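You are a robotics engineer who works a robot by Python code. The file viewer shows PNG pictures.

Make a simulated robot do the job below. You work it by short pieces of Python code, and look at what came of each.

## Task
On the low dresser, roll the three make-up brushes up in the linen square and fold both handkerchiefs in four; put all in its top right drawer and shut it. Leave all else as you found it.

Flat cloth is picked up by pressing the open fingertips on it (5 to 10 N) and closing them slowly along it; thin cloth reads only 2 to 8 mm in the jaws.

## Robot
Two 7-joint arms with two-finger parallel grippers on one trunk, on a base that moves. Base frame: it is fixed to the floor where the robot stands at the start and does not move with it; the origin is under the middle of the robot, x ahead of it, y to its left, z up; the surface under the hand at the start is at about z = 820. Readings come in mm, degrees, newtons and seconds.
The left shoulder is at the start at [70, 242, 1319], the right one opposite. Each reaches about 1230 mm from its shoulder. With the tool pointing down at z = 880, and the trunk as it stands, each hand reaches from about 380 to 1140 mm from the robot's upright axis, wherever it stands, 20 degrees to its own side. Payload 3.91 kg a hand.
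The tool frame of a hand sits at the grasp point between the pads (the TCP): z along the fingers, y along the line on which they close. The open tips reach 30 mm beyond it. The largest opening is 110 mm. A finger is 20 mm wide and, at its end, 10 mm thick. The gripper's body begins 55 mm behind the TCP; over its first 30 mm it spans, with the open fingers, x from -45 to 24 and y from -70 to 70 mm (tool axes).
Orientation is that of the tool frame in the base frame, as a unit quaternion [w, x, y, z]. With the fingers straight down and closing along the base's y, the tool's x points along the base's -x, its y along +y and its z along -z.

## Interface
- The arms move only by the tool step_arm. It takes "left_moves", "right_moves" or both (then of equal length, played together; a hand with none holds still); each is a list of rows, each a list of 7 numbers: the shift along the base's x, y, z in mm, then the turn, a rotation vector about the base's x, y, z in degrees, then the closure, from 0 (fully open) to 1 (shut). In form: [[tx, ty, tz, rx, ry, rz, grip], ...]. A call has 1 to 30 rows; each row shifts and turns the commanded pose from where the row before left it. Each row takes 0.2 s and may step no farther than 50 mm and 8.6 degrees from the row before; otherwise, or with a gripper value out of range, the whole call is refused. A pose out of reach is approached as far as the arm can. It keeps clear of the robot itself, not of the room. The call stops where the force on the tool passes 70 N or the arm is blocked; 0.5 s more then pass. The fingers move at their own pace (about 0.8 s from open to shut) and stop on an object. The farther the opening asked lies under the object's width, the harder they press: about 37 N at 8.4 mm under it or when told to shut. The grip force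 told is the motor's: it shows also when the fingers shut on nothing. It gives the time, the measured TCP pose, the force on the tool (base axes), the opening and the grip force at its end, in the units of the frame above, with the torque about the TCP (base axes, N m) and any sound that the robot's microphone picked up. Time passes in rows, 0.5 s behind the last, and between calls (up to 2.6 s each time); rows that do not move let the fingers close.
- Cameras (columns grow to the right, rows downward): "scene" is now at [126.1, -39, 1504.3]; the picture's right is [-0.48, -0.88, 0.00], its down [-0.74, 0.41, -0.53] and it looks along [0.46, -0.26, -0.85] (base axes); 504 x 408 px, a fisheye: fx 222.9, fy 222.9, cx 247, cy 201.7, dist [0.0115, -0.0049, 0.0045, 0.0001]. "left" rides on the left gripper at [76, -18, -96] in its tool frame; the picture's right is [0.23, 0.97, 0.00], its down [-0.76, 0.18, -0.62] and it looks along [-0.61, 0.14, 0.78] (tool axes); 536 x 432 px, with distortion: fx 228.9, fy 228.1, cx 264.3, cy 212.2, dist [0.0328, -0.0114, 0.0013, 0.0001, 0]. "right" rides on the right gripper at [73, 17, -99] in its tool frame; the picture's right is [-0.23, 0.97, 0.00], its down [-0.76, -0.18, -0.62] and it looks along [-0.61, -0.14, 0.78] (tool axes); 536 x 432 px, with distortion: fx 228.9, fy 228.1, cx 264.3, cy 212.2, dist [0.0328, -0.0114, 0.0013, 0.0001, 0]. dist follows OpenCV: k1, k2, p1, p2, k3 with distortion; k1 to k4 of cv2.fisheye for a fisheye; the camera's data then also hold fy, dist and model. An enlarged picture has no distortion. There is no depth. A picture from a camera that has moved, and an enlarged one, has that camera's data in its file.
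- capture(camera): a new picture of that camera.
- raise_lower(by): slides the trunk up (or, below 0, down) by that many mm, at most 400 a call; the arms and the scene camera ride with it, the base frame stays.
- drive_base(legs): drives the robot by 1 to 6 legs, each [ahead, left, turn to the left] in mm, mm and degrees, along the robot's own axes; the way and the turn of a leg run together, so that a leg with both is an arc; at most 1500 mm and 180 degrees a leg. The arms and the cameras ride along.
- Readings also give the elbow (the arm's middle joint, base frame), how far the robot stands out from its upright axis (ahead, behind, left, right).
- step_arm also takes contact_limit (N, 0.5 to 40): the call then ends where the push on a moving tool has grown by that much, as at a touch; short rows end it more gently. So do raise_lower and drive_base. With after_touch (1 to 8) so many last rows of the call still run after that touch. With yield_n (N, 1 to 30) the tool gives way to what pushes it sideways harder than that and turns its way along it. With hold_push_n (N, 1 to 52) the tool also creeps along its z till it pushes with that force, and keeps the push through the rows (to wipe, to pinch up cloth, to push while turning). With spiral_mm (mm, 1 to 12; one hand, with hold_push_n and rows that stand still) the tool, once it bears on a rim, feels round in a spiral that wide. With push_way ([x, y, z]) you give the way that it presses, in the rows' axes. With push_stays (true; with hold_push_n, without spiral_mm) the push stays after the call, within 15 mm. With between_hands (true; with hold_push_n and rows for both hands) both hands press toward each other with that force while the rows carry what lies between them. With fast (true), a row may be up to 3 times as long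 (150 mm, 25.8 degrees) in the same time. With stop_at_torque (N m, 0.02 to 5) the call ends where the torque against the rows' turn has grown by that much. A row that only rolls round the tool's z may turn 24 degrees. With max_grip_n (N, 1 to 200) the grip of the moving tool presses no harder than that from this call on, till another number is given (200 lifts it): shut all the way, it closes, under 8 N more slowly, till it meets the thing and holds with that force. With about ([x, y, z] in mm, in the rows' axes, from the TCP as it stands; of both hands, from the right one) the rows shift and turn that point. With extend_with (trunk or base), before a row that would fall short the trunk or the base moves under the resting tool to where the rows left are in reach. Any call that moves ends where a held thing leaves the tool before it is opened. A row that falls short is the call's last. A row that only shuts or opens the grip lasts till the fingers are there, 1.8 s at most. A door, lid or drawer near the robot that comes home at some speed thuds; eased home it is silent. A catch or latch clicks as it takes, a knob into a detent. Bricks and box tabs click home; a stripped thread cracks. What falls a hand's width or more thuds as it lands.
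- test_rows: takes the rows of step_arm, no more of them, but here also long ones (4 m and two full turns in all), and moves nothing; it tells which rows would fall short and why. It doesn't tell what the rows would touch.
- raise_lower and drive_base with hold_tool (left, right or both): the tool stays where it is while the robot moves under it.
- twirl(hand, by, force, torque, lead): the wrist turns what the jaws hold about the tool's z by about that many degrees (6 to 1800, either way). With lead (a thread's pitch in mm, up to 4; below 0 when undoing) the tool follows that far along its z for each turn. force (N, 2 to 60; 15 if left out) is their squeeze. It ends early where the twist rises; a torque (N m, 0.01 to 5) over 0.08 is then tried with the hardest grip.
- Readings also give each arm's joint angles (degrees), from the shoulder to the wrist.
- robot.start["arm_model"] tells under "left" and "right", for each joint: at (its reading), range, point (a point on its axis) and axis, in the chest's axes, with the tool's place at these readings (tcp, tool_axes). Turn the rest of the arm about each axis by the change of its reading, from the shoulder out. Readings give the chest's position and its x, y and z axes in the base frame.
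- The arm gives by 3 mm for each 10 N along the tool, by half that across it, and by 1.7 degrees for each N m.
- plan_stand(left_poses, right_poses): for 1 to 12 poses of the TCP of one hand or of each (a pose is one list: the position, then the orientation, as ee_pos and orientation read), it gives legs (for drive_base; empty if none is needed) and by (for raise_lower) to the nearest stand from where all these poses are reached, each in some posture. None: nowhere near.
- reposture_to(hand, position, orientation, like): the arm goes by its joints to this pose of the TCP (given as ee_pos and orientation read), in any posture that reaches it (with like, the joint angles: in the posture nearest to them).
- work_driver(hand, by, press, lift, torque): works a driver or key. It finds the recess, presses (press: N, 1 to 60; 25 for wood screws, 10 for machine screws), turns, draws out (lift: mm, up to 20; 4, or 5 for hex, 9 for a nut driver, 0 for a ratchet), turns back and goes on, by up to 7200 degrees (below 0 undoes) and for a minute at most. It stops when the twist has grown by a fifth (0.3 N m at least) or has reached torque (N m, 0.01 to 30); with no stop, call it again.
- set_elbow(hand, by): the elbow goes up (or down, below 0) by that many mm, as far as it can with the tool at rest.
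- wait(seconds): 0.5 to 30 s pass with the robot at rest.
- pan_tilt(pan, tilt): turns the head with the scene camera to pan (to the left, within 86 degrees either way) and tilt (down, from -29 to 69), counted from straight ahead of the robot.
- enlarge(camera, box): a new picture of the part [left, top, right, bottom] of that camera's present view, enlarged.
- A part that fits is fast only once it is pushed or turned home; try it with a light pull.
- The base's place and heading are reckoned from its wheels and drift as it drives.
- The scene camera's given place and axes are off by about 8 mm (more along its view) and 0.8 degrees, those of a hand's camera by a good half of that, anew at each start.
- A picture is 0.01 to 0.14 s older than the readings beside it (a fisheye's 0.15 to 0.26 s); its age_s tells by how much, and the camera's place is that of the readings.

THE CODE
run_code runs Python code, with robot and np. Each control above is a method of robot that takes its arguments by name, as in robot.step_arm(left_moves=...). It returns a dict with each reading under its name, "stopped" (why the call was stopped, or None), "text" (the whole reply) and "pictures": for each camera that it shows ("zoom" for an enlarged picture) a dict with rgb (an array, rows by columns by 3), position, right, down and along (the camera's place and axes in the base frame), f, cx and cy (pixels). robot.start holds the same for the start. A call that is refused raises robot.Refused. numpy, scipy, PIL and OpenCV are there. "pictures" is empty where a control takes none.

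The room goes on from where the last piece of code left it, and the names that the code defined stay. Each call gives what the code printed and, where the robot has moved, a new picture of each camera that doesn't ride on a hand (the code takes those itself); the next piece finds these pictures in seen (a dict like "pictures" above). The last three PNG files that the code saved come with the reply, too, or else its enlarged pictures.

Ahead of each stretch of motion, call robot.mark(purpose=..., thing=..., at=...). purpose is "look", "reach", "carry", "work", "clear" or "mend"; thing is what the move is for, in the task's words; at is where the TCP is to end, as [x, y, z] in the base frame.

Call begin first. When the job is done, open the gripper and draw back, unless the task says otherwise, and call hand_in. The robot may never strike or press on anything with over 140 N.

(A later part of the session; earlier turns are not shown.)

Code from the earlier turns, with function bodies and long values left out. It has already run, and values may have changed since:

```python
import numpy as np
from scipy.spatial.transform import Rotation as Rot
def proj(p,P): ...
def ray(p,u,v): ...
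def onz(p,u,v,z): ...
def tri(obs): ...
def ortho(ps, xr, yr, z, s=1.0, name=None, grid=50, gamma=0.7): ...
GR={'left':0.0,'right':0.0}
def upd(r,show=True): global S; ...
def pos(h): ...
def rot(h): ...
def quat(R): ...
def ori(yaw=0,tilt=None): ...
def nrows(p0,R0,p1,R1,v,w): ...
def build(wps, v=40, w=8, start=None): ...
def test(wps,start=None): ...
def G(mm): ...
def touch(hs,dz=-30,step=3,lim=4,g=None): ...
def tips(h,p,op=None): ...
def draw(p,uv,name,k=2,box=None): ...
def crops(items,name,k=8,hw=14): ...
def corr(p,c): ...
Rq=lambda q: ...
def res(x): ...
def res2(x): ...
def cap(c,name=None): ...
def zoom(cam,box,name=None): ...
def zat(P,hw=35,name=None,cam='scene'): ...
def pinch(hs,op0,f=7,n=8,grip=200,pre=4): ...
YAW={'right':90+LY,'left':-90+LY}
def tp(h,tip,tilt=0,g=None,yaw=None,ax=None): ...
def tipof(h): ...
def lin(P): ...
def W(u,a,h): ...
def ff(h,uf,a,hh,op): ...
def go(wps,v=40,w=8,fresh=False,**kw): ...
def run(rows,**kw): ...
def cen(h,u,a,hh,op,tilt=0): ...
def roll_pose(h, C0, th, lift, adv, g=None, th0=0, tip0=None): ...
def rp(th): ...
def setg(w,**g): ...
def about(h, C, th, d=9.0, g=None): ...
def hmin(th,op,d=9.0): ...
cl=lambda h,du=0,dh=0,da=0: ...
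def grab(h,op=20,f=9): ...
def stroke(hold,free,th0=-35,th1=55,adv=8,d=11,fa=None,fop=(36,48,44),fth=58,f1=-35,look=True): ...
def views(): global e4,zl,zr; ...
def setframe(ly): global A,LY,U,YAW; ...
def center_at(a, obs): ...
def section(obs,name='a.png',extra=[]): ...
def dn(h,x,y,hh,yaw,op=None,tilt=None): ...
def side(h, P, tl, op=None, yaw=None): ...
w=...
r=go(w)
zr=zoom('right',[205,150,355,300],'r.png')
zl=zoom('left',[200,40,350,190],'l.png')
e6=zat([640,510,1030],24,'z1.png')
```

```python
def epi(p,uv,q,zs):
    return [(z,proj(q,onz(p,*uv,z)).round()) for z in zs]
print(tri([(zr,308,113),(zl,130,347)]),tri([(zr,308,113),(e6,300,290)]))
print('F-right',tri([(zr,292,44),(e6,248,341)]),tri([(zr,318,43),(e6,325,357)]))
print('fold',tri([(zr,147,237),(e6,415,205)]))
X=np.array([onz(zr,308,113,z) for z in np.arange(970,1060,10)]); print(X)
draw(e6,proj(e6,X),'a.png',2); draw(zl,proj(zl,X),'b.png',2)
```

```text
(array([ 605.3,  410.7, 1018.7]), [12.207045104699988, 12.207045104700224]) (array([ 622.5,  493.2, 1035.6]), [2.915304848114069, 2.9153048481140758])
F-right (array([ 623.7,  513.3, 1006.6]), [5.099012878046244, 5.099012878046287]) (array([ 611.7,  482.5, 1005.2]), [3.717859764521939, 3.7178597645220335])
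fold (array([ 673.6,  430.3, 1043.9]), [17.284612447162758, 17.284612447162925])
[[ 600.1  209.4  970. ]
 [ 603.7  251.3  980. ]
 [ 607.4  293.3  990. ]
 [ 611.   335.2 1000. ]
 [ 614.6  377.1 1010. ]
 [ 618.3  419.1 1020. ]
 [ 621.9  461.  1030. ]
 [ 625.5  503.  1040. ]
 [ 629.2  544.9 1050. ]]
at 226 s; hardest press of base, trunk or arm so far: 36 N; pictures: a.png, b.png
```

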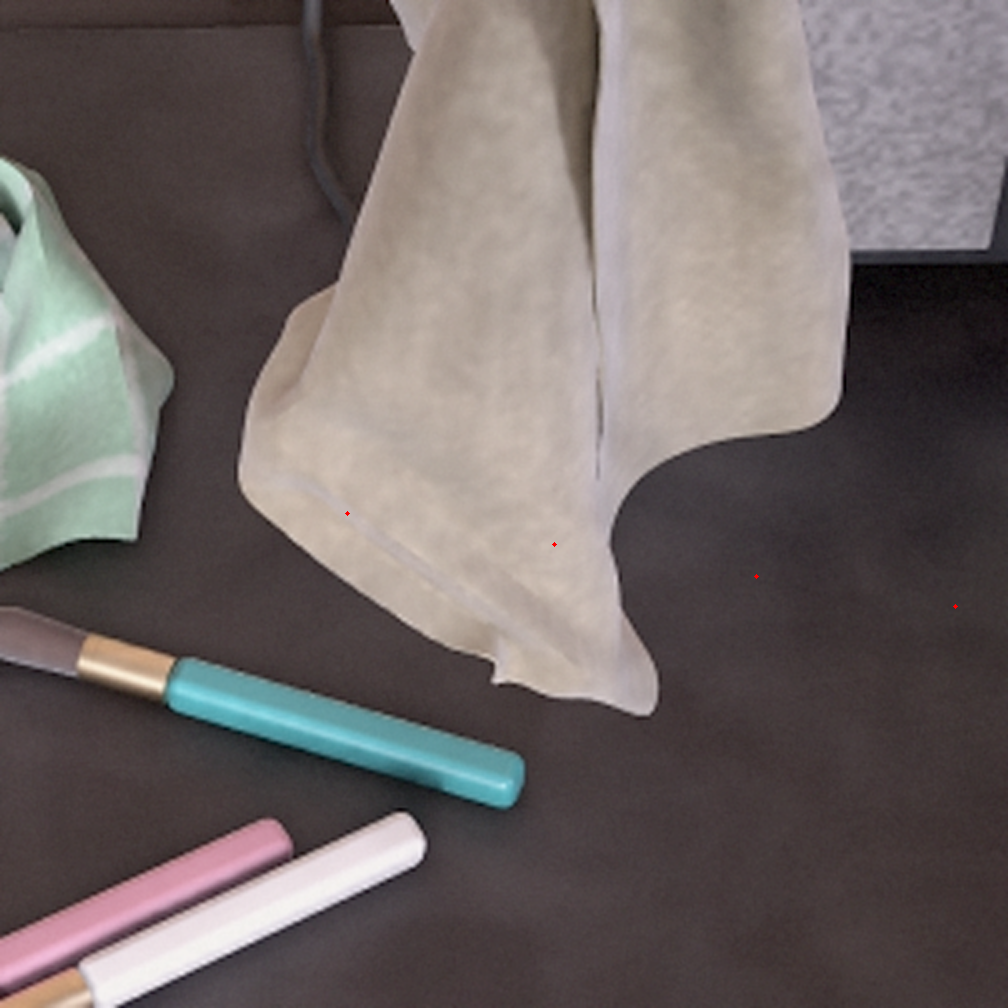

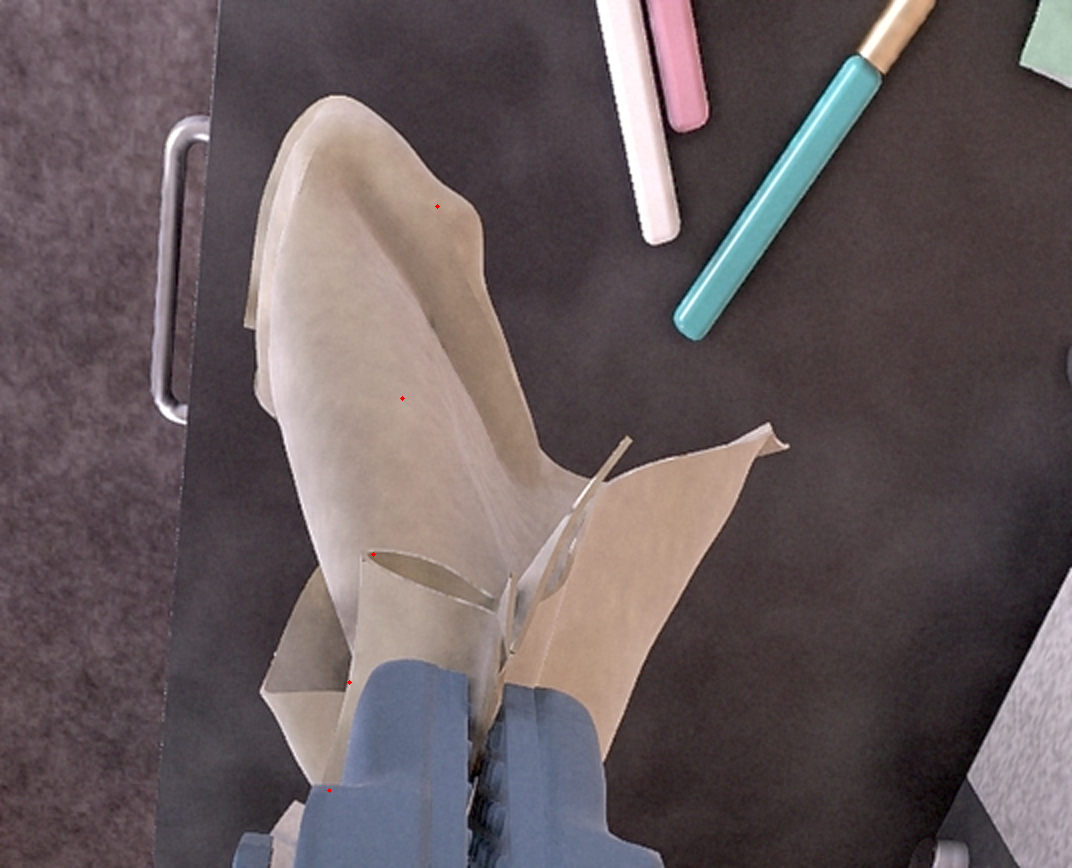

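```python
r=go([{'left':dn('left',640,515,425,-15),'right':side('right',[660,410,1025],75,50),'v':12}],w=6)
robot.wait(seconds=0.5)
zr=zoom('right',[190,110,370,290],'r.png'); zl=zoom('left',[190,40,350,200],'l.png'); e6=zat([650,500,1050],28,'z1.png')
```

```text
t 230.0 stopped: None
  left [640.4, 516.8, 1271.0] [0.0, 0.134, 0.991, -0.004] F [0.0, 0.1, -0.2] open 2.3 gf 36.8
  right [658.7, 380.4, 1033.6] [0.448, -0.535, 0.584, 0.415] F [1.1, -0.1, -0.2] open 51.1 gf 0.1
   ["left joints allow a turn about the tool's z of: [240.0, -100.0]", "right joints allow a turn about the tool's z of: [280.0, -90.0]", 'hardest press of base, trunk or arm so far: 36 N', 'stops so far: 4']
at 231 s; hardest press of base, trunk or arm so far: 36 N; pictures: scene, r.png, l.png, z1.png
```

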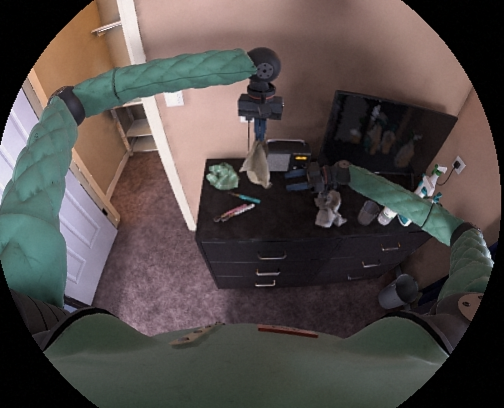

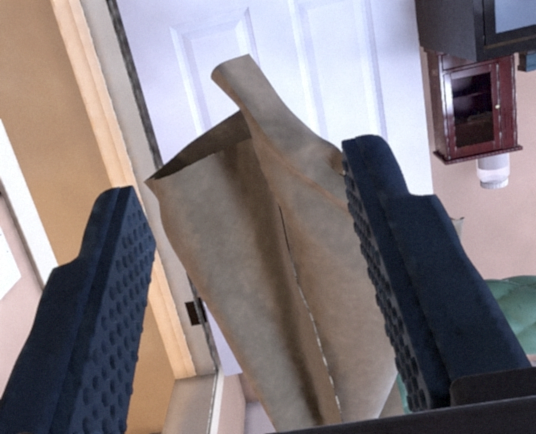

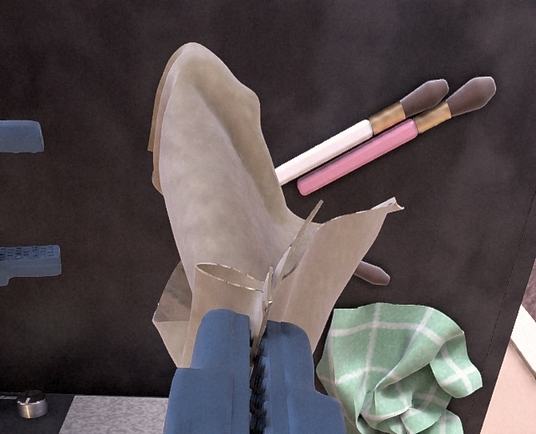

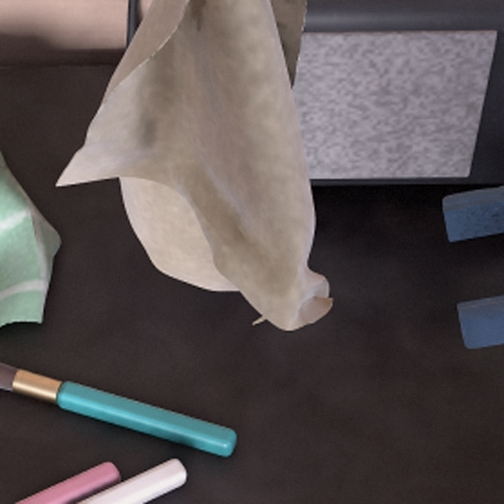

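```python
T1=(np.array([639.8,522.9,1276.6]),Rq([-0.001,0.738,0.674,-0.002])); T2=(pos('left'),rot('left'))
mv=lambda X:T2[0]+(T2[1]*T1[1].inv()).apply(np.array(X)-T1[0])
X=mv(np.array([onz0 for onz0 in np.linspace([614.6,377.1,1010],[629.2,544.9,1050],17)])); print(np.c_[X,proj(zr,X),proj(zl,X)])
draw(zr,proj(zr,X),'a.png',2); draw(zl,proj(zl,X),'b.png',2)
print(tri([(zr,146,181),(zl,152,320)]), tri([(zl,403,208),(e6,56,186)]), tri([(zr,248,54),(e6,333,298)]))
```

```text
[[ 779.   465.2 1004.4  -54.   142.8  183.8  370.7]
 [ 768.9  468.  1006.9  -24.2  142.1  186.   358.9]
 [ 758.7  470.8 1009.4    5.2  141.4  188.3  346.5]
 [ 748.6  473.5 1011.9   34.3  140.8  190.6  333.6]
 [ 738.4  476.3 1014.4   63.   140.1  193.1  320.2]
 [ 728.2  479.1 1016.9   91.4  139.5  195.7  306.2]
 [ 718.1  481.8 1019.4  119.6  138.8  198.4  291.5]
 [ 707.9  484.6 1021.9  147.4  138.2  201.3  276.2]
 [ 697.8  487.4 1024.4  174.9  137.6  204.2  260.1]
 [ 687.6  490.1 1026.9  202.   137.   207.4  243.2]
 [ 677.5  492.9 1029.4  228.9  136.4  210.6  225.5]
 [ 667.3  495.7 1031.9  255.5  135.8  214.1  206.9]
 [ 657.2  498.4 1034.4  281.9  135.2  217.7  187.3]
 [ 647.   501.2 1036.9  307.9  134.6  221.5  166.7]
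 [ 636.8  503.9 1039.4  333.7  134.   225.5  144.9]
 [ 626.7  506.7 1042.   359.1  133.4  229.8  121.9]
 [ 616.5  509.5 1044.5  384.4  132.8  234.3   97.5]]
(array([ 715.2,  461.3, 1038.7]), [10.827476239926929, 10.827476239926828]) (array([ 651.5,  579.1, 1100.1]), [0.2616550597678415, 0.26165505976763764]) (array([ 662.9,  460.6, 1001.6]), [5.399036287404117, 5.399036287404006])
at 231 s; hardest press of base, trunk or arm so far: 36 N; pictures: a.png, b.png
```

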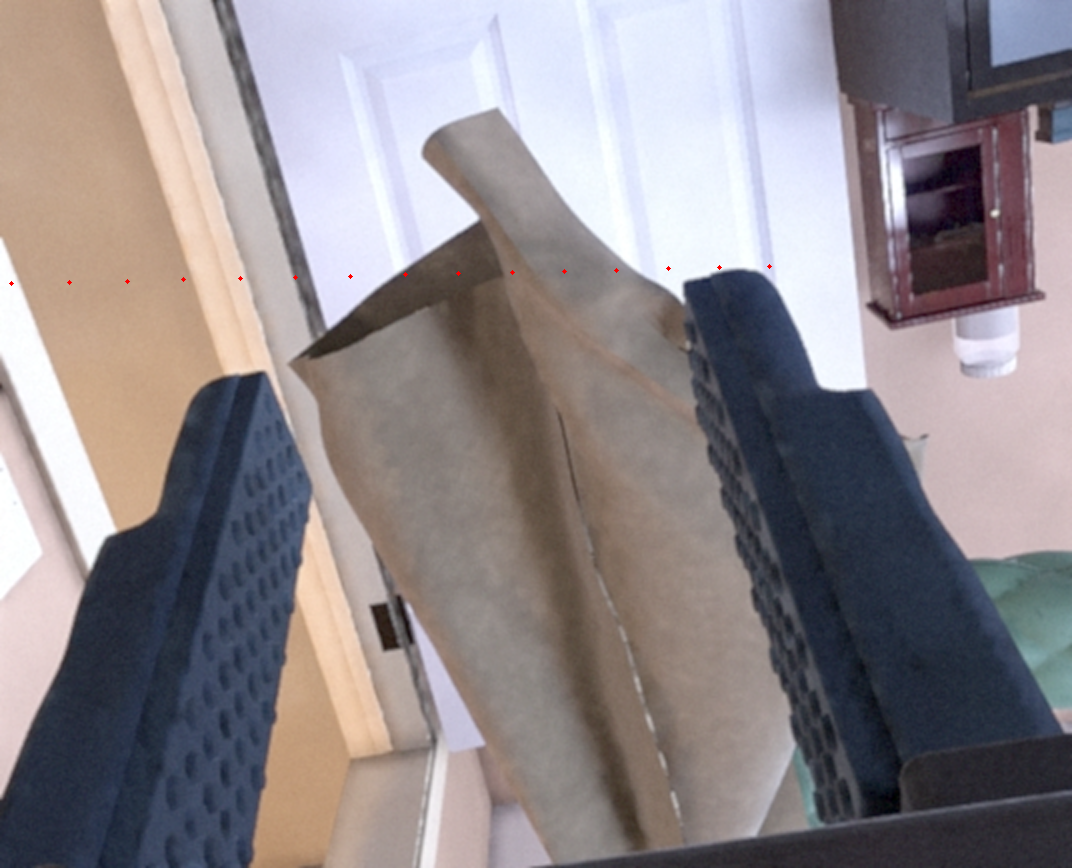

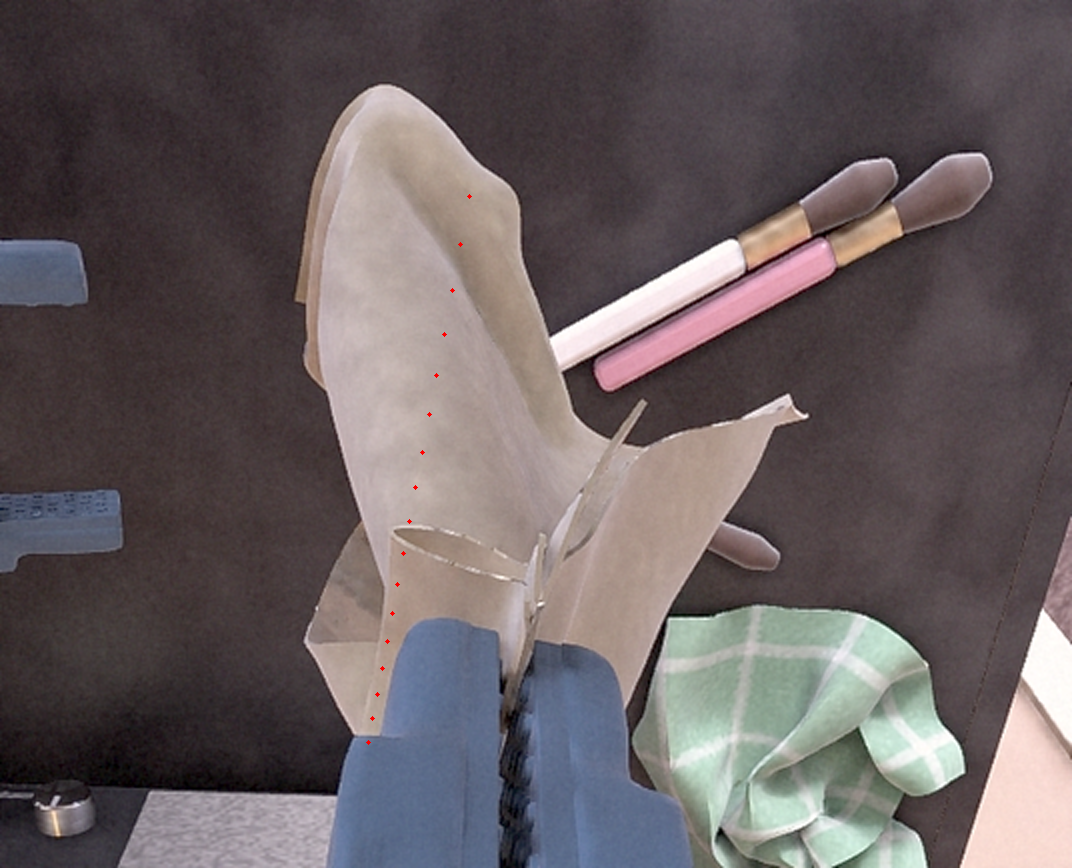

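```python
for a,b,c in [((248,54),(148,150),(333,298)),((248,54),(148,150),(253,323)),((212,75),(155,185),(325,280)),((345,165),(190,42),(290,330)),((270,110),(160,100),(310,310))]:
    print(tri([(zr,*a),(zl,*b)]),tri([(zl,*b),(e6,*c)]),tri([(zr,*a),(e6,*c)]))
e7=zat([650,475,1010],12,'z1.png'); zl2=zoom('left',[215,45,285,115],'l.png'); zr2=zoom('right',[240,115,330,205],'r.png')
```

```text
(array([652.4, 458.2, 996.4]), [6.213328887617442, 6.213328887617577]) (array([ 637.8,  466.8, 1038.8]), [0.5363346635423083, 0.5363346635423235]) (array([ 662.9,  460.6, 1001.6]), [5.399036287404117, 5.399036287404006])
(array([652.4, 458.2, 996.4]), [6.213328887617442, 6.213328887617577]) (array([ 639.5,  482.1, 1027.2]), [17.575629037394254, 17.575629037394442]) (array([662.3, 495. , 999.7]), [1.397378494687187, 1.3973784946870966])
(array([ 667.6,  460.2, 1000.5]), [4.329220360257927, 4.329220360258032]) (array([ 656.1,  466.5, 1029.6]), [0.5295099702868095, 0.5295099702868697]) (array([ 674.6,  462.5, 1004.1]), [3.0819453698130013, 3.081945369812805])
(array([ 614.5,  491.3, 1047.9]), [19.846215904174606, 19.84621590417443]) (array([ 592.8,  494.1, 1073.8]), [0.04357112890895834, 0.04357112890907725]) (array([ 628.8,  485.6, 1042.4]), [7.540847640509299, 7.540847640509409])
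(array([ 638.4,  468.6, 1015. ]), [18.19413405327241, 18.194134053272613]) (array([ 614.3,  479.8, 1059.6]), [2.1378678783253733, 2.137867878325349]) (array([ 654.7,  472.2, 1016.8]), [2.908797694660569, 2.9087976946603593])
at 231 s; hardest press of base, trunk or arm so far: 36 N; pictures: z1.png, l.png, r.png
```

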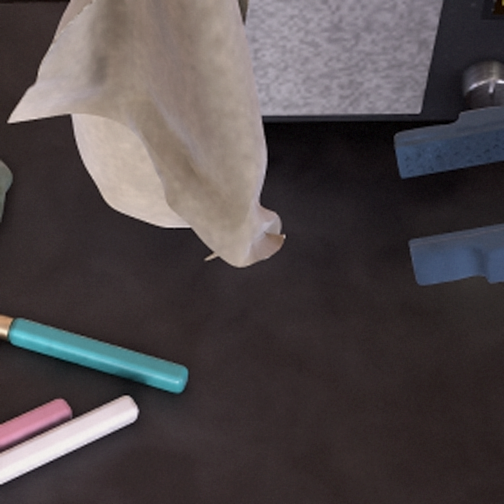

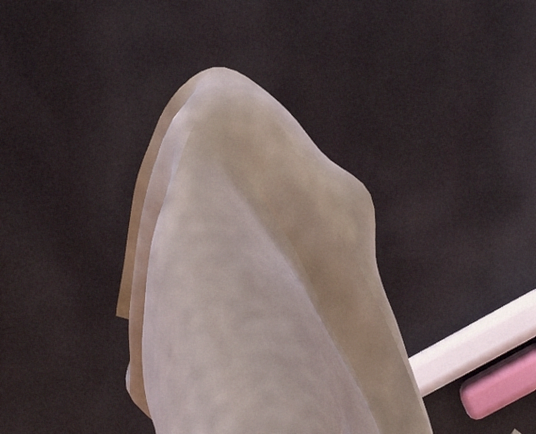

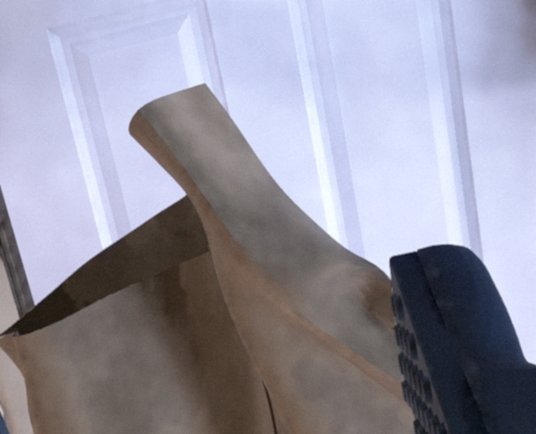

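```python
r=go([{'right':side('right',[664,450,1012],75,46),'v':14},{'right':side('right',[666,486,1006],75,46),'v':9}],show=False)
zr2=zoom('right',[200,100,350,250],'o1.png')
r=go([{'right':(None,None,1),'n':4},{'right':(None,None,1),'n':1}],max_grip_n=200)
zr2=zoom('right',[200,100,350,250],'r.png'); e7=zat([650,475,1030],22,'z1.png')
```

```text
t 239.9 stopped: None
  left [640.4, 516.7, 1271.0] [0.0, 0.135, 0.991, -0.003] F [-0.1, 0.1, -0.4] open 2.3 gf 36.8
  right [664.3, 455.8, 1014.9] [0.45, -0.532, 0.586, 0.413] F [0.5, -0.1, -0.3] open 2.3 gf 7.3
   ["right joints allow a turn about the tool's z of: [280.0, -100.0]", 'hardest press of base, trunk or arm so far: 36 N', 'stops so far: 4']
at 240 s; hardest press of base, trunk or arm so far: 36 N; pictures: scene, o1.png, r.png, z1.png
```

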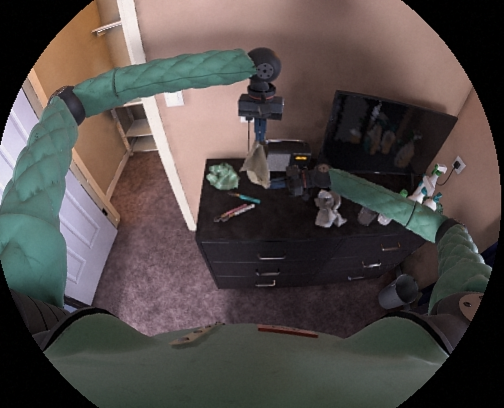

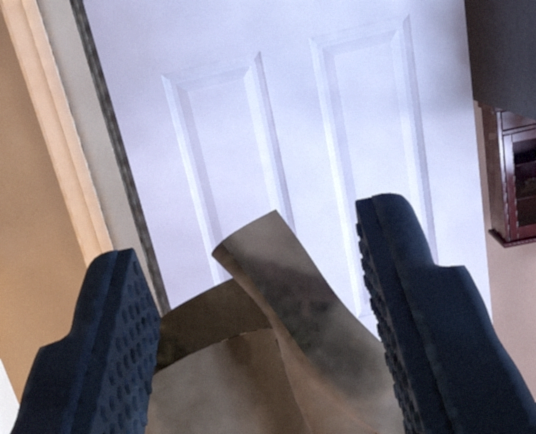

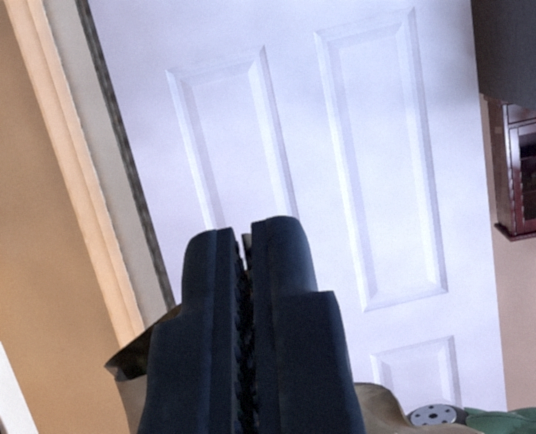

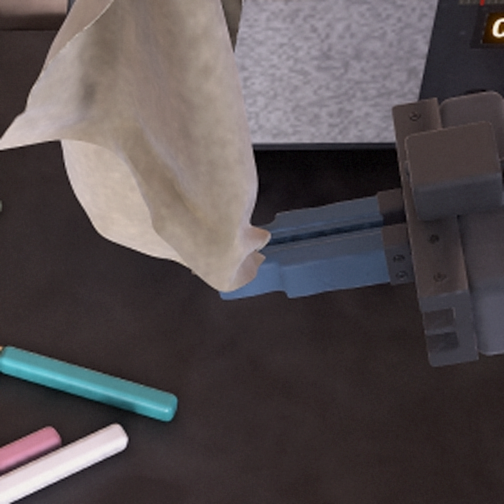

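```python
w=[{'right':side('right',[655,420,1110],50,0),'left':dn('left',640,590,390,-50),'v':28},{'right':side('right',[650,450,1260],10,0),'left':side('left',[645,640,1130],25),'v':28}]
r=go(w)
if r['right_gripper_force']>20:
    r=go([{'left':side('left',[645,645,1115],35,45),'n':3},{'left':side('left',[650,670,1040],75,55),'v':25}])
    robot.wait(seconds=0.5)
zr=zoom('right',[180,90,360,270],'r.png'); zl=zoom('left',[170,90,370,290],'l.png'); e6=zat([650,470,1100],42,'z1.png')
```

```text
t 243.5 stopped: None
  left [646.5, 654.8, 1153.5] [0.147, 0.72, 0.659, -0.162] F [-0.1, 0.0, -0.5] open 2.3 gf 37.2
  right [650.4, 444.3, 1290.0] [0.064, -0.672, 0.735, 0.059] F [0.3, -0.3, 0.0] open 2.3 gf 8.0
   ["left joints allow a turn about the tool's z of: [140.0, -190.0]", "right joints allow a turn about the tool's z of: [190.0, -150.0]", 'hardest press of base, trunk or arm so far: 36 N', 'stops so far: 4']
at 244 s; hardest press of base, trunk or arm so far: 36 N; pictures: scene, r.png, l.png, z1.png
```

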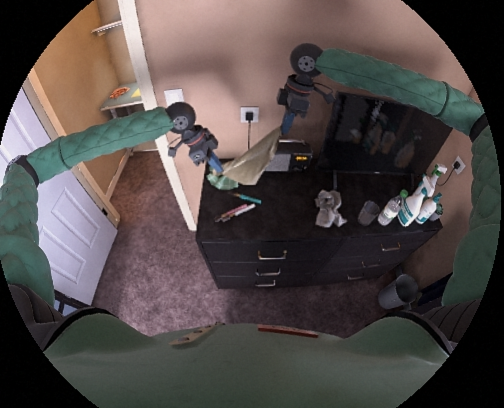

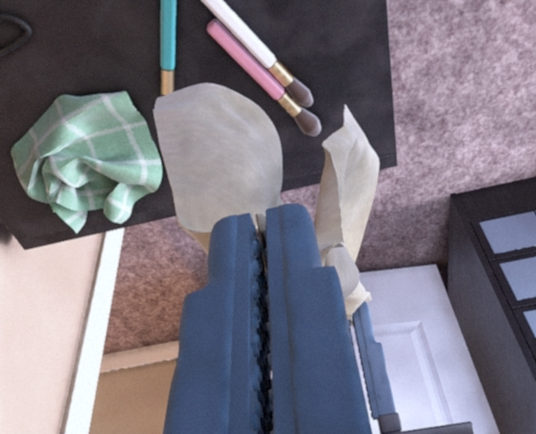

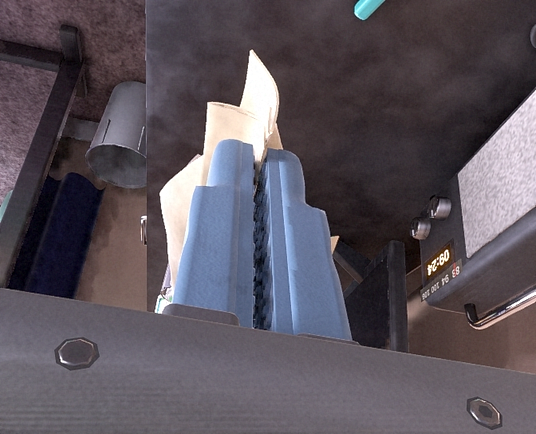

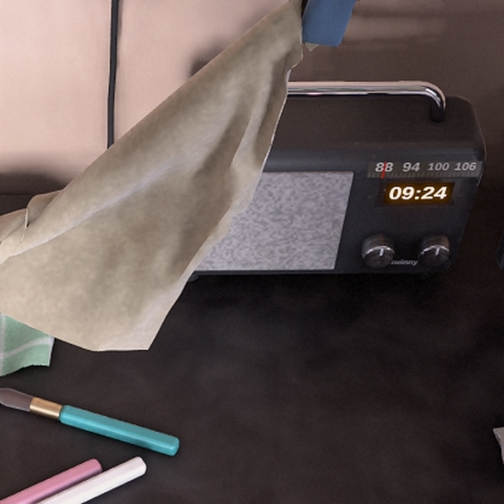

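```python
print(GR)
r=go([{'left':side('left',[645,625,1095],35,0),'v':14},{'left':side('left',[645,630,1085],40,45),'n':3},{'left':side('left',[650,640,1030],72,55),'v':25}])
robot.wait(seconds=1.0)
zr=zoom('right',[180,50,360,230],'r.png'); zl=zoom('left',[160,90,380,310],'l.png'); e6=zat([650,470,1090],42,'z1.png')
```

```text
{'left': 1.0, 'right': 1.0}
t 249.7 stopped: None
  left [653.3, 669.3, 1036.0] [0.398, 0.598, 0.543, -0.435] F [-0.7, 0.6, -0.8] open 55.4 gf 0.0
  right [650.8, 444.8, 1289.7] [0.064, -0.672, 0.735, 0.059] F [0.3, -0.5, 0.1] open 2.3 gf 7.8
   ["left joints allow a turn about the tool's z of: [100.0, -270.0]", 'hardest press of base, trunk or arm so far: 36 N', 'stops so far: 4']
at 251 s; hardest press of base, trunk or arm so far: 36 N; pictures: scene, r.png, l.png, z1.png
```

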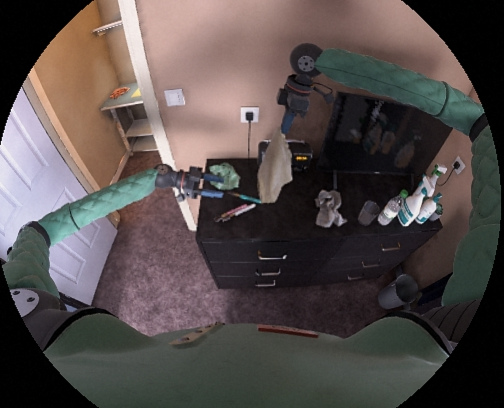

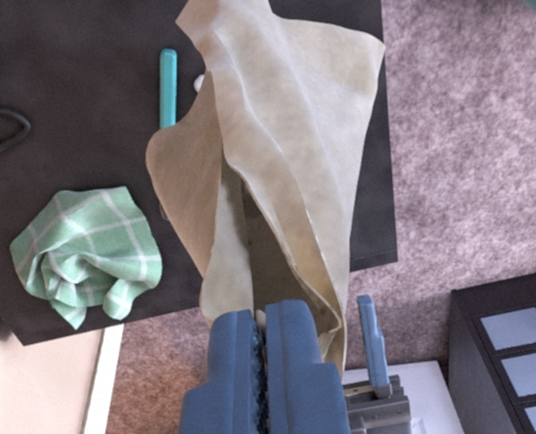

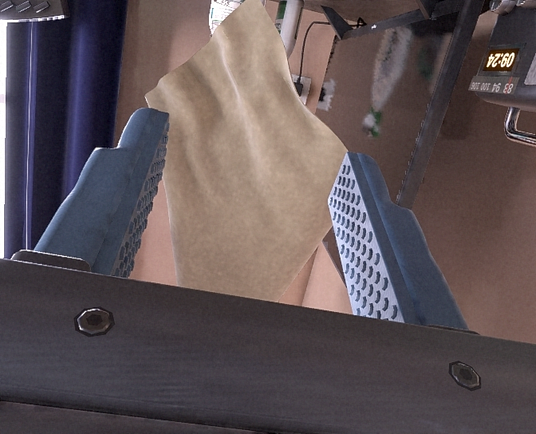

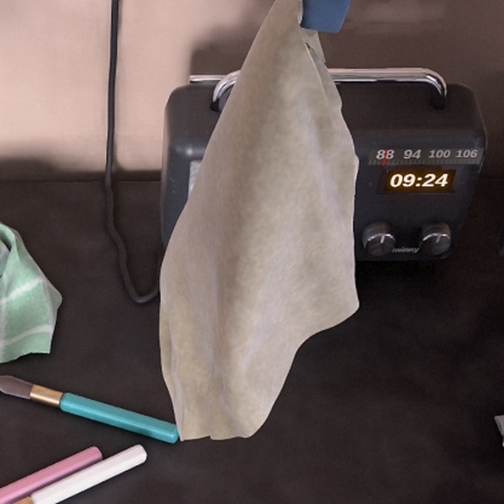

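```python
zr=zoom('right',[180,0,360,180],'r.png'); zl=zoom('left',[180,60,360,240],'l.png'); e6=zat([650,470,1070],36,'z1.png')
```

```text
at 254 s; hardest press of base, trunk or arm so far: 36 N; pictures: r.png, l.png, z1.png
```

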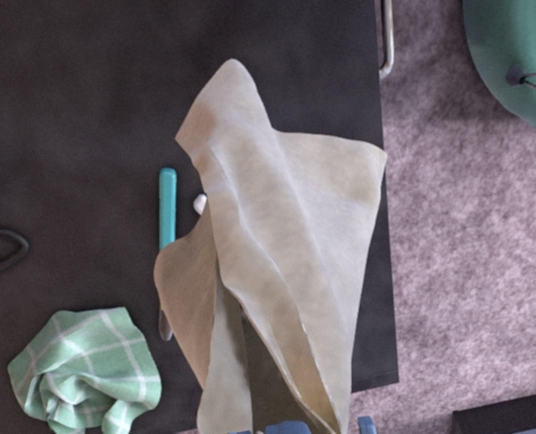

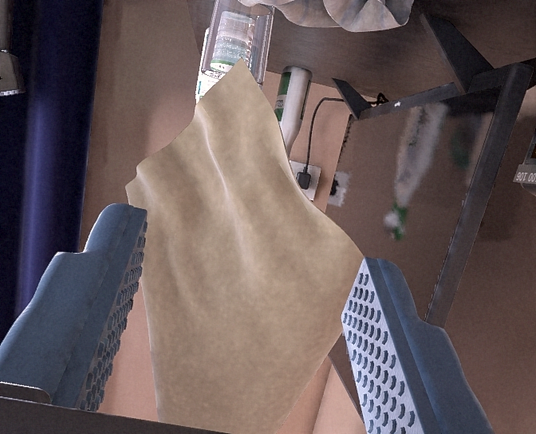

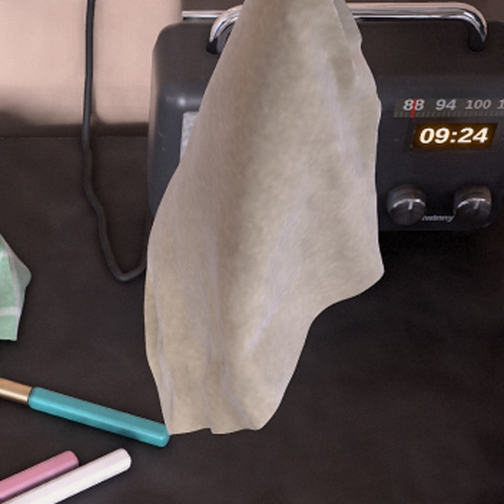

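```python
def match(lists,thr=4):
    import itertools
    for (i,(p,Lp)),(j,(q,Lq)) in itertools.combinations(enumerate(lists),2):
        for a in Lp:
            for b in Lq:
                X,e=tri([(p,*a),(q,*b)])
                if e[0]<thr and 815<X[2]<1300 and 400<X[0]<950: print(i,a,j,b,X,round(e[0],1))
match([(zr,[(233,60),(175,138),(386,152),(155,262),(272,128)]),(zl,[(243,58),(127,187),(137,165),(363,257),(196,106)]),(e6,[(383,272),(168,433),(258,429),(313,320),(145,345)])])
print(tipof('right'))
```

```text
0 (386, 152) 1 (127, 187) [ 577.8  470.5 1030.6] 0.2
0 (386, 152) 1 (137, 165) [ 579.1  473.6 1018.8] 3.3
0 (155, 262) 1 (363, 257) [ 713.4  479.1 1038.8] 1.3
0 (272, 128) 1 (243, 58) [629.2 460.1 954.8] 2.8
0 (233, 60) 2 (383, 272) [ 639.   402.1 1069. ] 0.8
0 (386, 152) 2 (258, 429) [ 576.9  471.7 1026.5] 0.3
0 (386, 152) 2 (313, 320) [ 587.6  449.5 1093.9] 0.7
0 (272, 128) 2 (258, 429) [630.8 457.6 956.1] 2.3
0 (272, 128) 2 (313, 320) [ 630.8  436.5 1045. ] 0.8
1 (243, 58) 2 (168, 433) [628.7 506.9 960.9] 1.2
1 (243, 58) 2 (258, 429) [627.5 456.2 955.4] 1.8
1 (127, 187) 2 (258, 429) [ 576.8  471.6 1029.4] 1.8
1 (137, 165) 2 (168, 433) [ 589.5  514.5 1014.7] 2.1
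1 (137, 165) 2 (258, 429) [ 582.   469.8 1018.5] 0.5
1 (196, 106) 2 (168, 433) [611.6 510.2 984.4] 1.7
1 (196, 106) 2 (258, 429) [607.6 462.1 983.2] 1.1
[ 651.2  450.  1260.2]
at 254 s; hardest press of base, trunk or arm so far: 36 N; pictures: none, as the robot has not moved
```

```python
r=go([{'right':side('right',[680,470,1290],10,0,yaw=141),'left':side('left',[622,570,1000],72,50),'v':14}],w=6)
robot.wait(seconds=0.5)
zl=zoom('left',[190,80,350,240],'l.png'); e6=zat([630,480,1040],24,'z1.png')
draw(zl,proj(zl,np.array([620,484,991.])),'l.png',1); draw(e6,proj(e6,np.array([620,484,991.])),'z1.png',1)
```

```text
t 256.6 stopped: None
  left [625.5, 599.6, 1006.5] [0.397, 0.597, 0.544, -0.435] F [-0.4, 0.6, -0.9] open 49.1 gf 0.0
  right [685.6, 465.5, 1320.2] [-0.03, 0.938, -0.334, -0.083] F [-0.1, -1.1, 0.2] open 2.3 gf 7.4
   ["left joints allow a turn about the tool's z of: [100.0, -280.0]", "right joints allow a turn about the tool's z of: [270.0, -90.0]", 'hardest press of base, trunk or arm so far: 36 N', 'stops so far: 4']
at 257 s; hardest press of base, trunk or arm so far: 36 N; pictures: scene, l.png, z1.png
```

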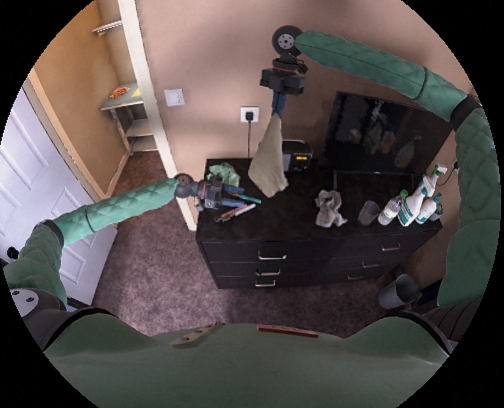

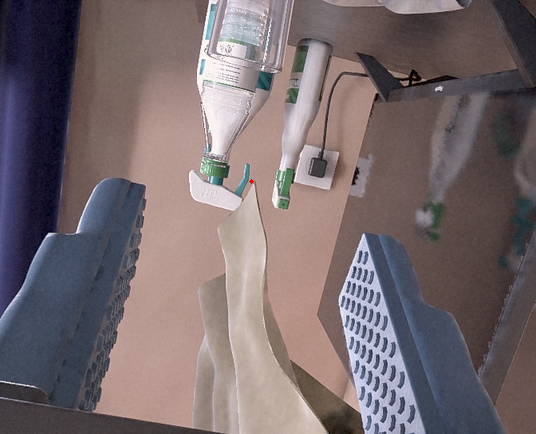

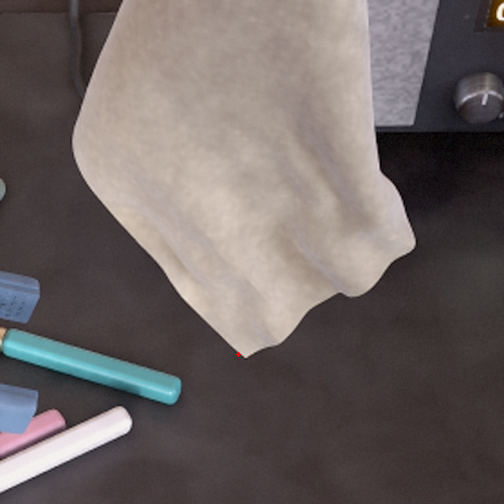

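```python
r=go([{'right':side('right',[630,470,1290],10,0,yaw=51),'left':side('left',[622,600,1000],85,50),'v':14},{'right':side('right',[570,480,1290],10,0,yaw=-39),'left':side('left',[630,570,1000],95,50),'v':14}],w=7.5)
robot.wait(seconds=0.7)
zl=zoom('left',[190,80,350,240]); e6=zat([630,480,1040],24)
draw(zl,proj(zl,np.array([630,468,991.])),'l.png',1); draw(e6,proj(e6,np.array([630,468,991.])),'z1.png',1); print(r['left_joint angles'],r['left_elbow'])
```

```text
t 263.5 stopped: None
  left [633.3, 600.8, 994.0] [-0.498, -0.499, -0.454, 0.544] F [-0.5, 0.6, -0.9] open 49.1 gf 0.0
  right [566.8, 480.6, 1319.8] [0.081, 0.332, 0.939, -0.03] F [-0.4, -1.1, -0.1] open 2.3 gf 7.9
   ["left joints allow a turn about the tool's z of: [90.0, -280.0]", "right joints allow a turn about the tool's z of: [50.0, -290.0]", 'hardest press of base, trunk or arm so far: 36 N', 'stops so far: 4']
[21.8, 39.0, -47.8, 101.1, 141.2, -46.8, -98.9] [297.0, 1149.0, 1032.0]
at 264 s; hardest press of base, trunk or arm so far: 36 N; pictures: scene, l.png, z1.png
```

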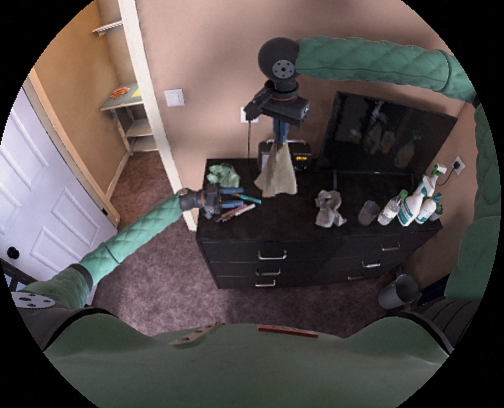

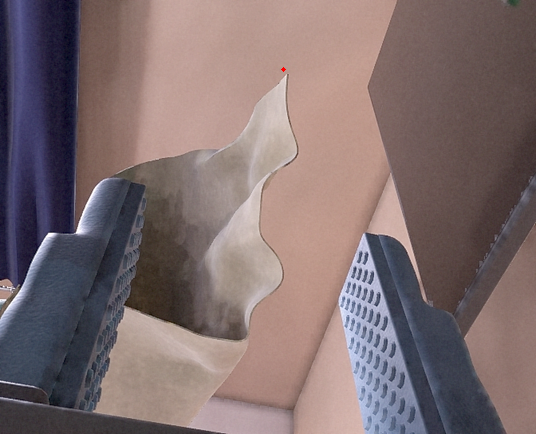

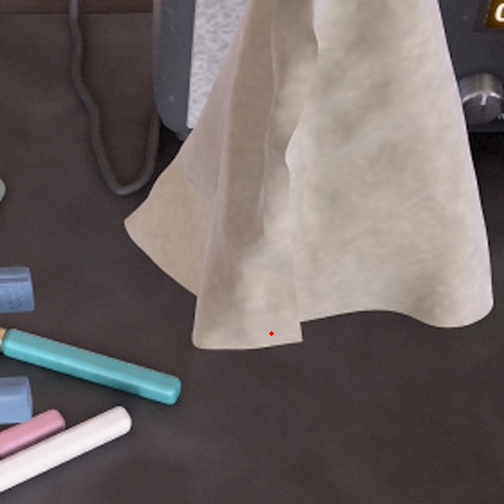

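```python
def shut(h): return run({h:[[0,0,0,0,0,0,1.0]]*3},max_grip_n=200)
r=go([{'left':side('left',[632,500,1001],95,40),'v':16},{'left':side('left',[630,459,1002],95,36),'v':10}],show=False)
zl=zoom('left',[190,80,350,240],'o1.png')
r=shut('left'); zl=zoom('left',[190,80,350,240],'l.png')
```

```text
t 269.8 stopped: None
  left [632.8, 489.5, 995.6] [-0.498, -0.497, -0.454, 0.546] F [-0.3, 1.0, -1.1] open 1.6 gf 37.1
  right [566.5, 479.8, 1320.2] [0.081, 0.332, 0.939, -0.03] F [-0.1, -1.2, -0.3] open 2.3 gf 7.7
   ["left joints allow a turn about the tool's z of: [90.0, -280.0]", 'hardest press of base, trunk or arm so far: 36 N', 'stops so far: 4']
at 270 s; hardest press of base, trunk or arm so far: 36 N; pictures: scene, o1.png, l.png
```

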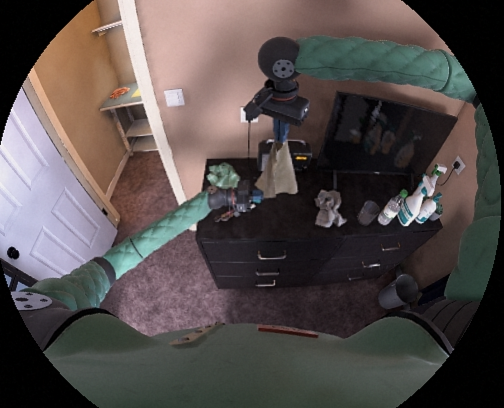

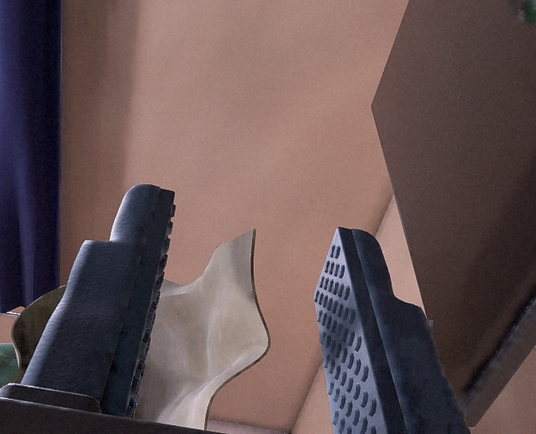

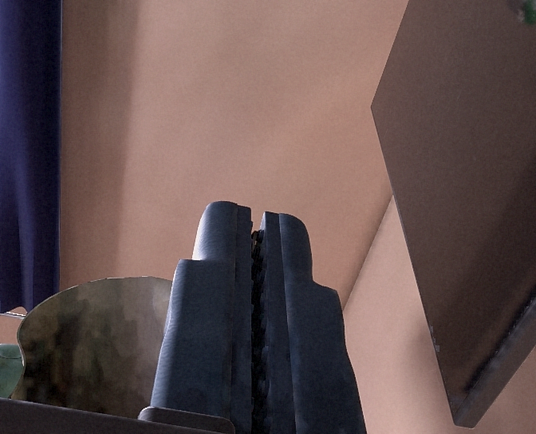

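```python
w=[{'left':side('left',[636,560,1060],70),'right':side('right',[595,380,1230],10,yaw=5),'v':30},
   {'left':side('left',[640,600,1170],40),'right':side('right',[625,335,1120],25,yaw=55),'v':30},
   {'left':side('left',[640,520,1290],15),'right':side('right',[640,410,1030],60,yaw=85),'v':30},
   {'right':side('right',[640,405,1030],62,40),'n':3},{'right':side('right',[640,350,1040],78,52),'v':25}]
test(w); r=go(w); robot.wait(seconds=1.0)
zr=zoom('right',[170,110,390,330],'r.png'); zl=zoom('left',[180,0,360,180],'l.png'); e6=zat([650,500,1090],38,'z1.png')
```

```text
every row is in reach
t 276.2 stopped: None
  left [640.8, 527.4, 1318.6] [0.087, 0.733, 0.668, -0.094] F [-0.2, 0.1, -0.4] open 1.6 gf 37.2
  right [637.6, 319.6, 1046.6] [0.465, -0.524, 0.574, 0.425] F [0.9, -0.1, -0.1] open 52.3 gf 0.0
   ["left joints allow a turn about the tool's z of: [160.0, -180.0]", "right joints allow a turn about the tool's z of: [280.0, -100.0]", 'hardest press of base, trunk or arm so far: 36 N', 'stops so far: 4']
at 278 s; hardest press of base, trunk or arm so far: 36 N; pictures: scene, r.png, l.png, z1.png
```

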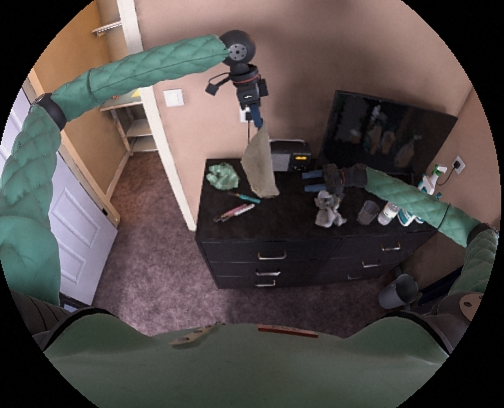

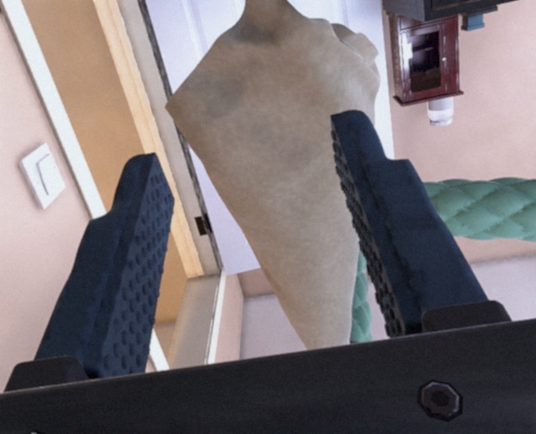

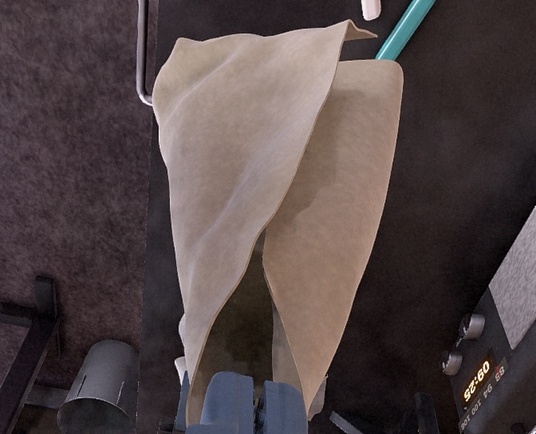

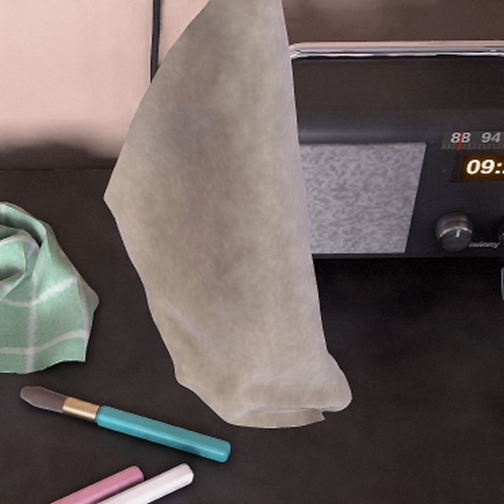

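```python
match([(zr,[(167,105),(375,55),(335,25)]),(zl,[(350,20),(378,35),(180,38),(402,68),(155,100),(260,35)]),(e6,[(104,197),(177,380),(325,419),(350,400),(230,422),(150,295)])],3)
print(tipof('left'))
zl2=zoom('left',[250,0,330,80],'l.png'); e7=zat([640,590,1070],14,'z1.png')
```

```text
0 (375, 55) 1 (155, 100) [ 579.4  507.2 1050.6] 2.2
0 (167, 105) 2 (104, 197) [ 737.2  568.6 1066. ] 2.2
0 (375, 55) 2 (325, 419) [ 585.   464.2 1040.3] 1.8
0 (375, 55) 2 (230, 422) [ 579.3  515.7 1050.7] 1.7
0 (335, 25) 2 (325, 419) [ 602.   459.4 1020.3] 2.9
0 (335, 25) 2 (350, 400) [ 606.5  444.9 1021.6] 2.1
1 (350, 20) 2 (104, 197) [ 661.1  570.9 1133.9] 2.1
1 (350, 20) 2 (177, 380) [679.2 533.8 964. ] 2.4
1 (350, 20) 2 (150, 295) [ 670.4  550.7 1049.5] 1.9
1 (378, 35) 2 (177, 380) [700.7 527.9 939.4] 1.0
1 (378, 35) 2 (150, 295) [ 687.2  546.5 1032.6] 0.8
1 (180, 38) 2 (177, 380) [ 592.   540.7 1069.9] 1.5
1 (180, 38) 2 (150, 295) [ 599.2  554.1 1126. ] 1.3
1 (402, 68) 2 (230, 422) [740.8 487.6 840.1] 2.0
1 (260, 35) 2 (177, 380) [ 627.9  536.8 1026.7] 1.0
1 (260, 35) 2 (150, 295) [ 629.1  551.8 1094.2] 0.8
[ 640.2  519.8 1289.6]
at 279 s; hardest press of base, trunk or arm so far: 36 N; pictures: l.png, z1.png
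```

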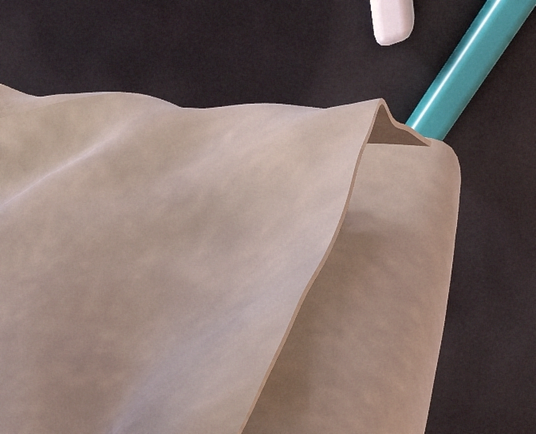

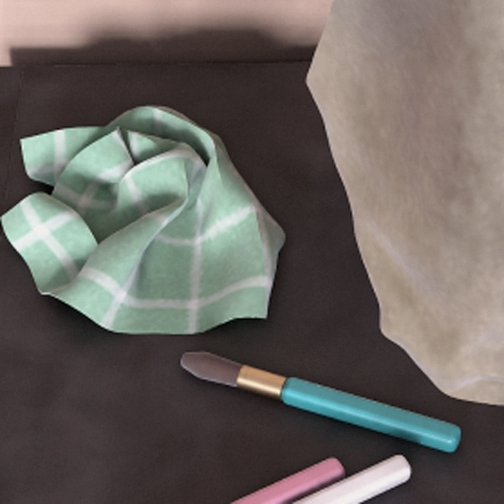

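```python
T1=(pos('left'),rot('left'))
w=[{'left':side('left',[670,500,1290],15,yaw=-15),'right':side('right',[560,390,1040],82,52,yaw=50),'v':25},{'left':side('left',[700,480,1290],15,yaw=65),'right':side('right',[555,455,1040],85,52,yaw=10),'v':25}]
test(w); r=go(w,w=7.5); robot.wait(seconds=0.7); print(r['right_elbow'],r['right_joint angles'])
T2=(pos('left'),rot('left')); Xc=mv([687.2,546.5,1032.6]); print(Xc)
zr=zoom('right',[190,100,350,260]); e6=zat(Xc+[0,0,30],24)
draw(zr,proj(zr,Xc),'r.png',1); draw(e6,proj(e6,Xc),'z1.png',1)
```

```text
every row is in reach
t 285.0 stopped: None
  left [697.1, 474.0, 1318.9] [0.108, -0.53, 0.838, 0.068] F [0.5, -0.1, -0.2] open 1.6 gf 37.0
  right [526.1, 447.8, 1043.4] [0.673, -0.065, 0.734, 0.06] F [-0.1, 0.2, -1.3] open 52.3 gf 0.0
   ["left joints allow a turn about the tool's z of: [320.0, -20.0]", "right joints allow a turn about the tool's z of: [330.0, -80.0]", 'hardest press of base, trunk or arm so far: 36 N', 'stops so far: 4']
[50.0, 5.1, 1025.0] [4.1, 44.4, -51.0, 134.3, 133.3, 49.4, -105.0]
[ 647.5  471.5 1032.8]
at 286 s; hardest press of base, trunk or arm so far: 36 N; pictures: scene, r.png, z1.png
```

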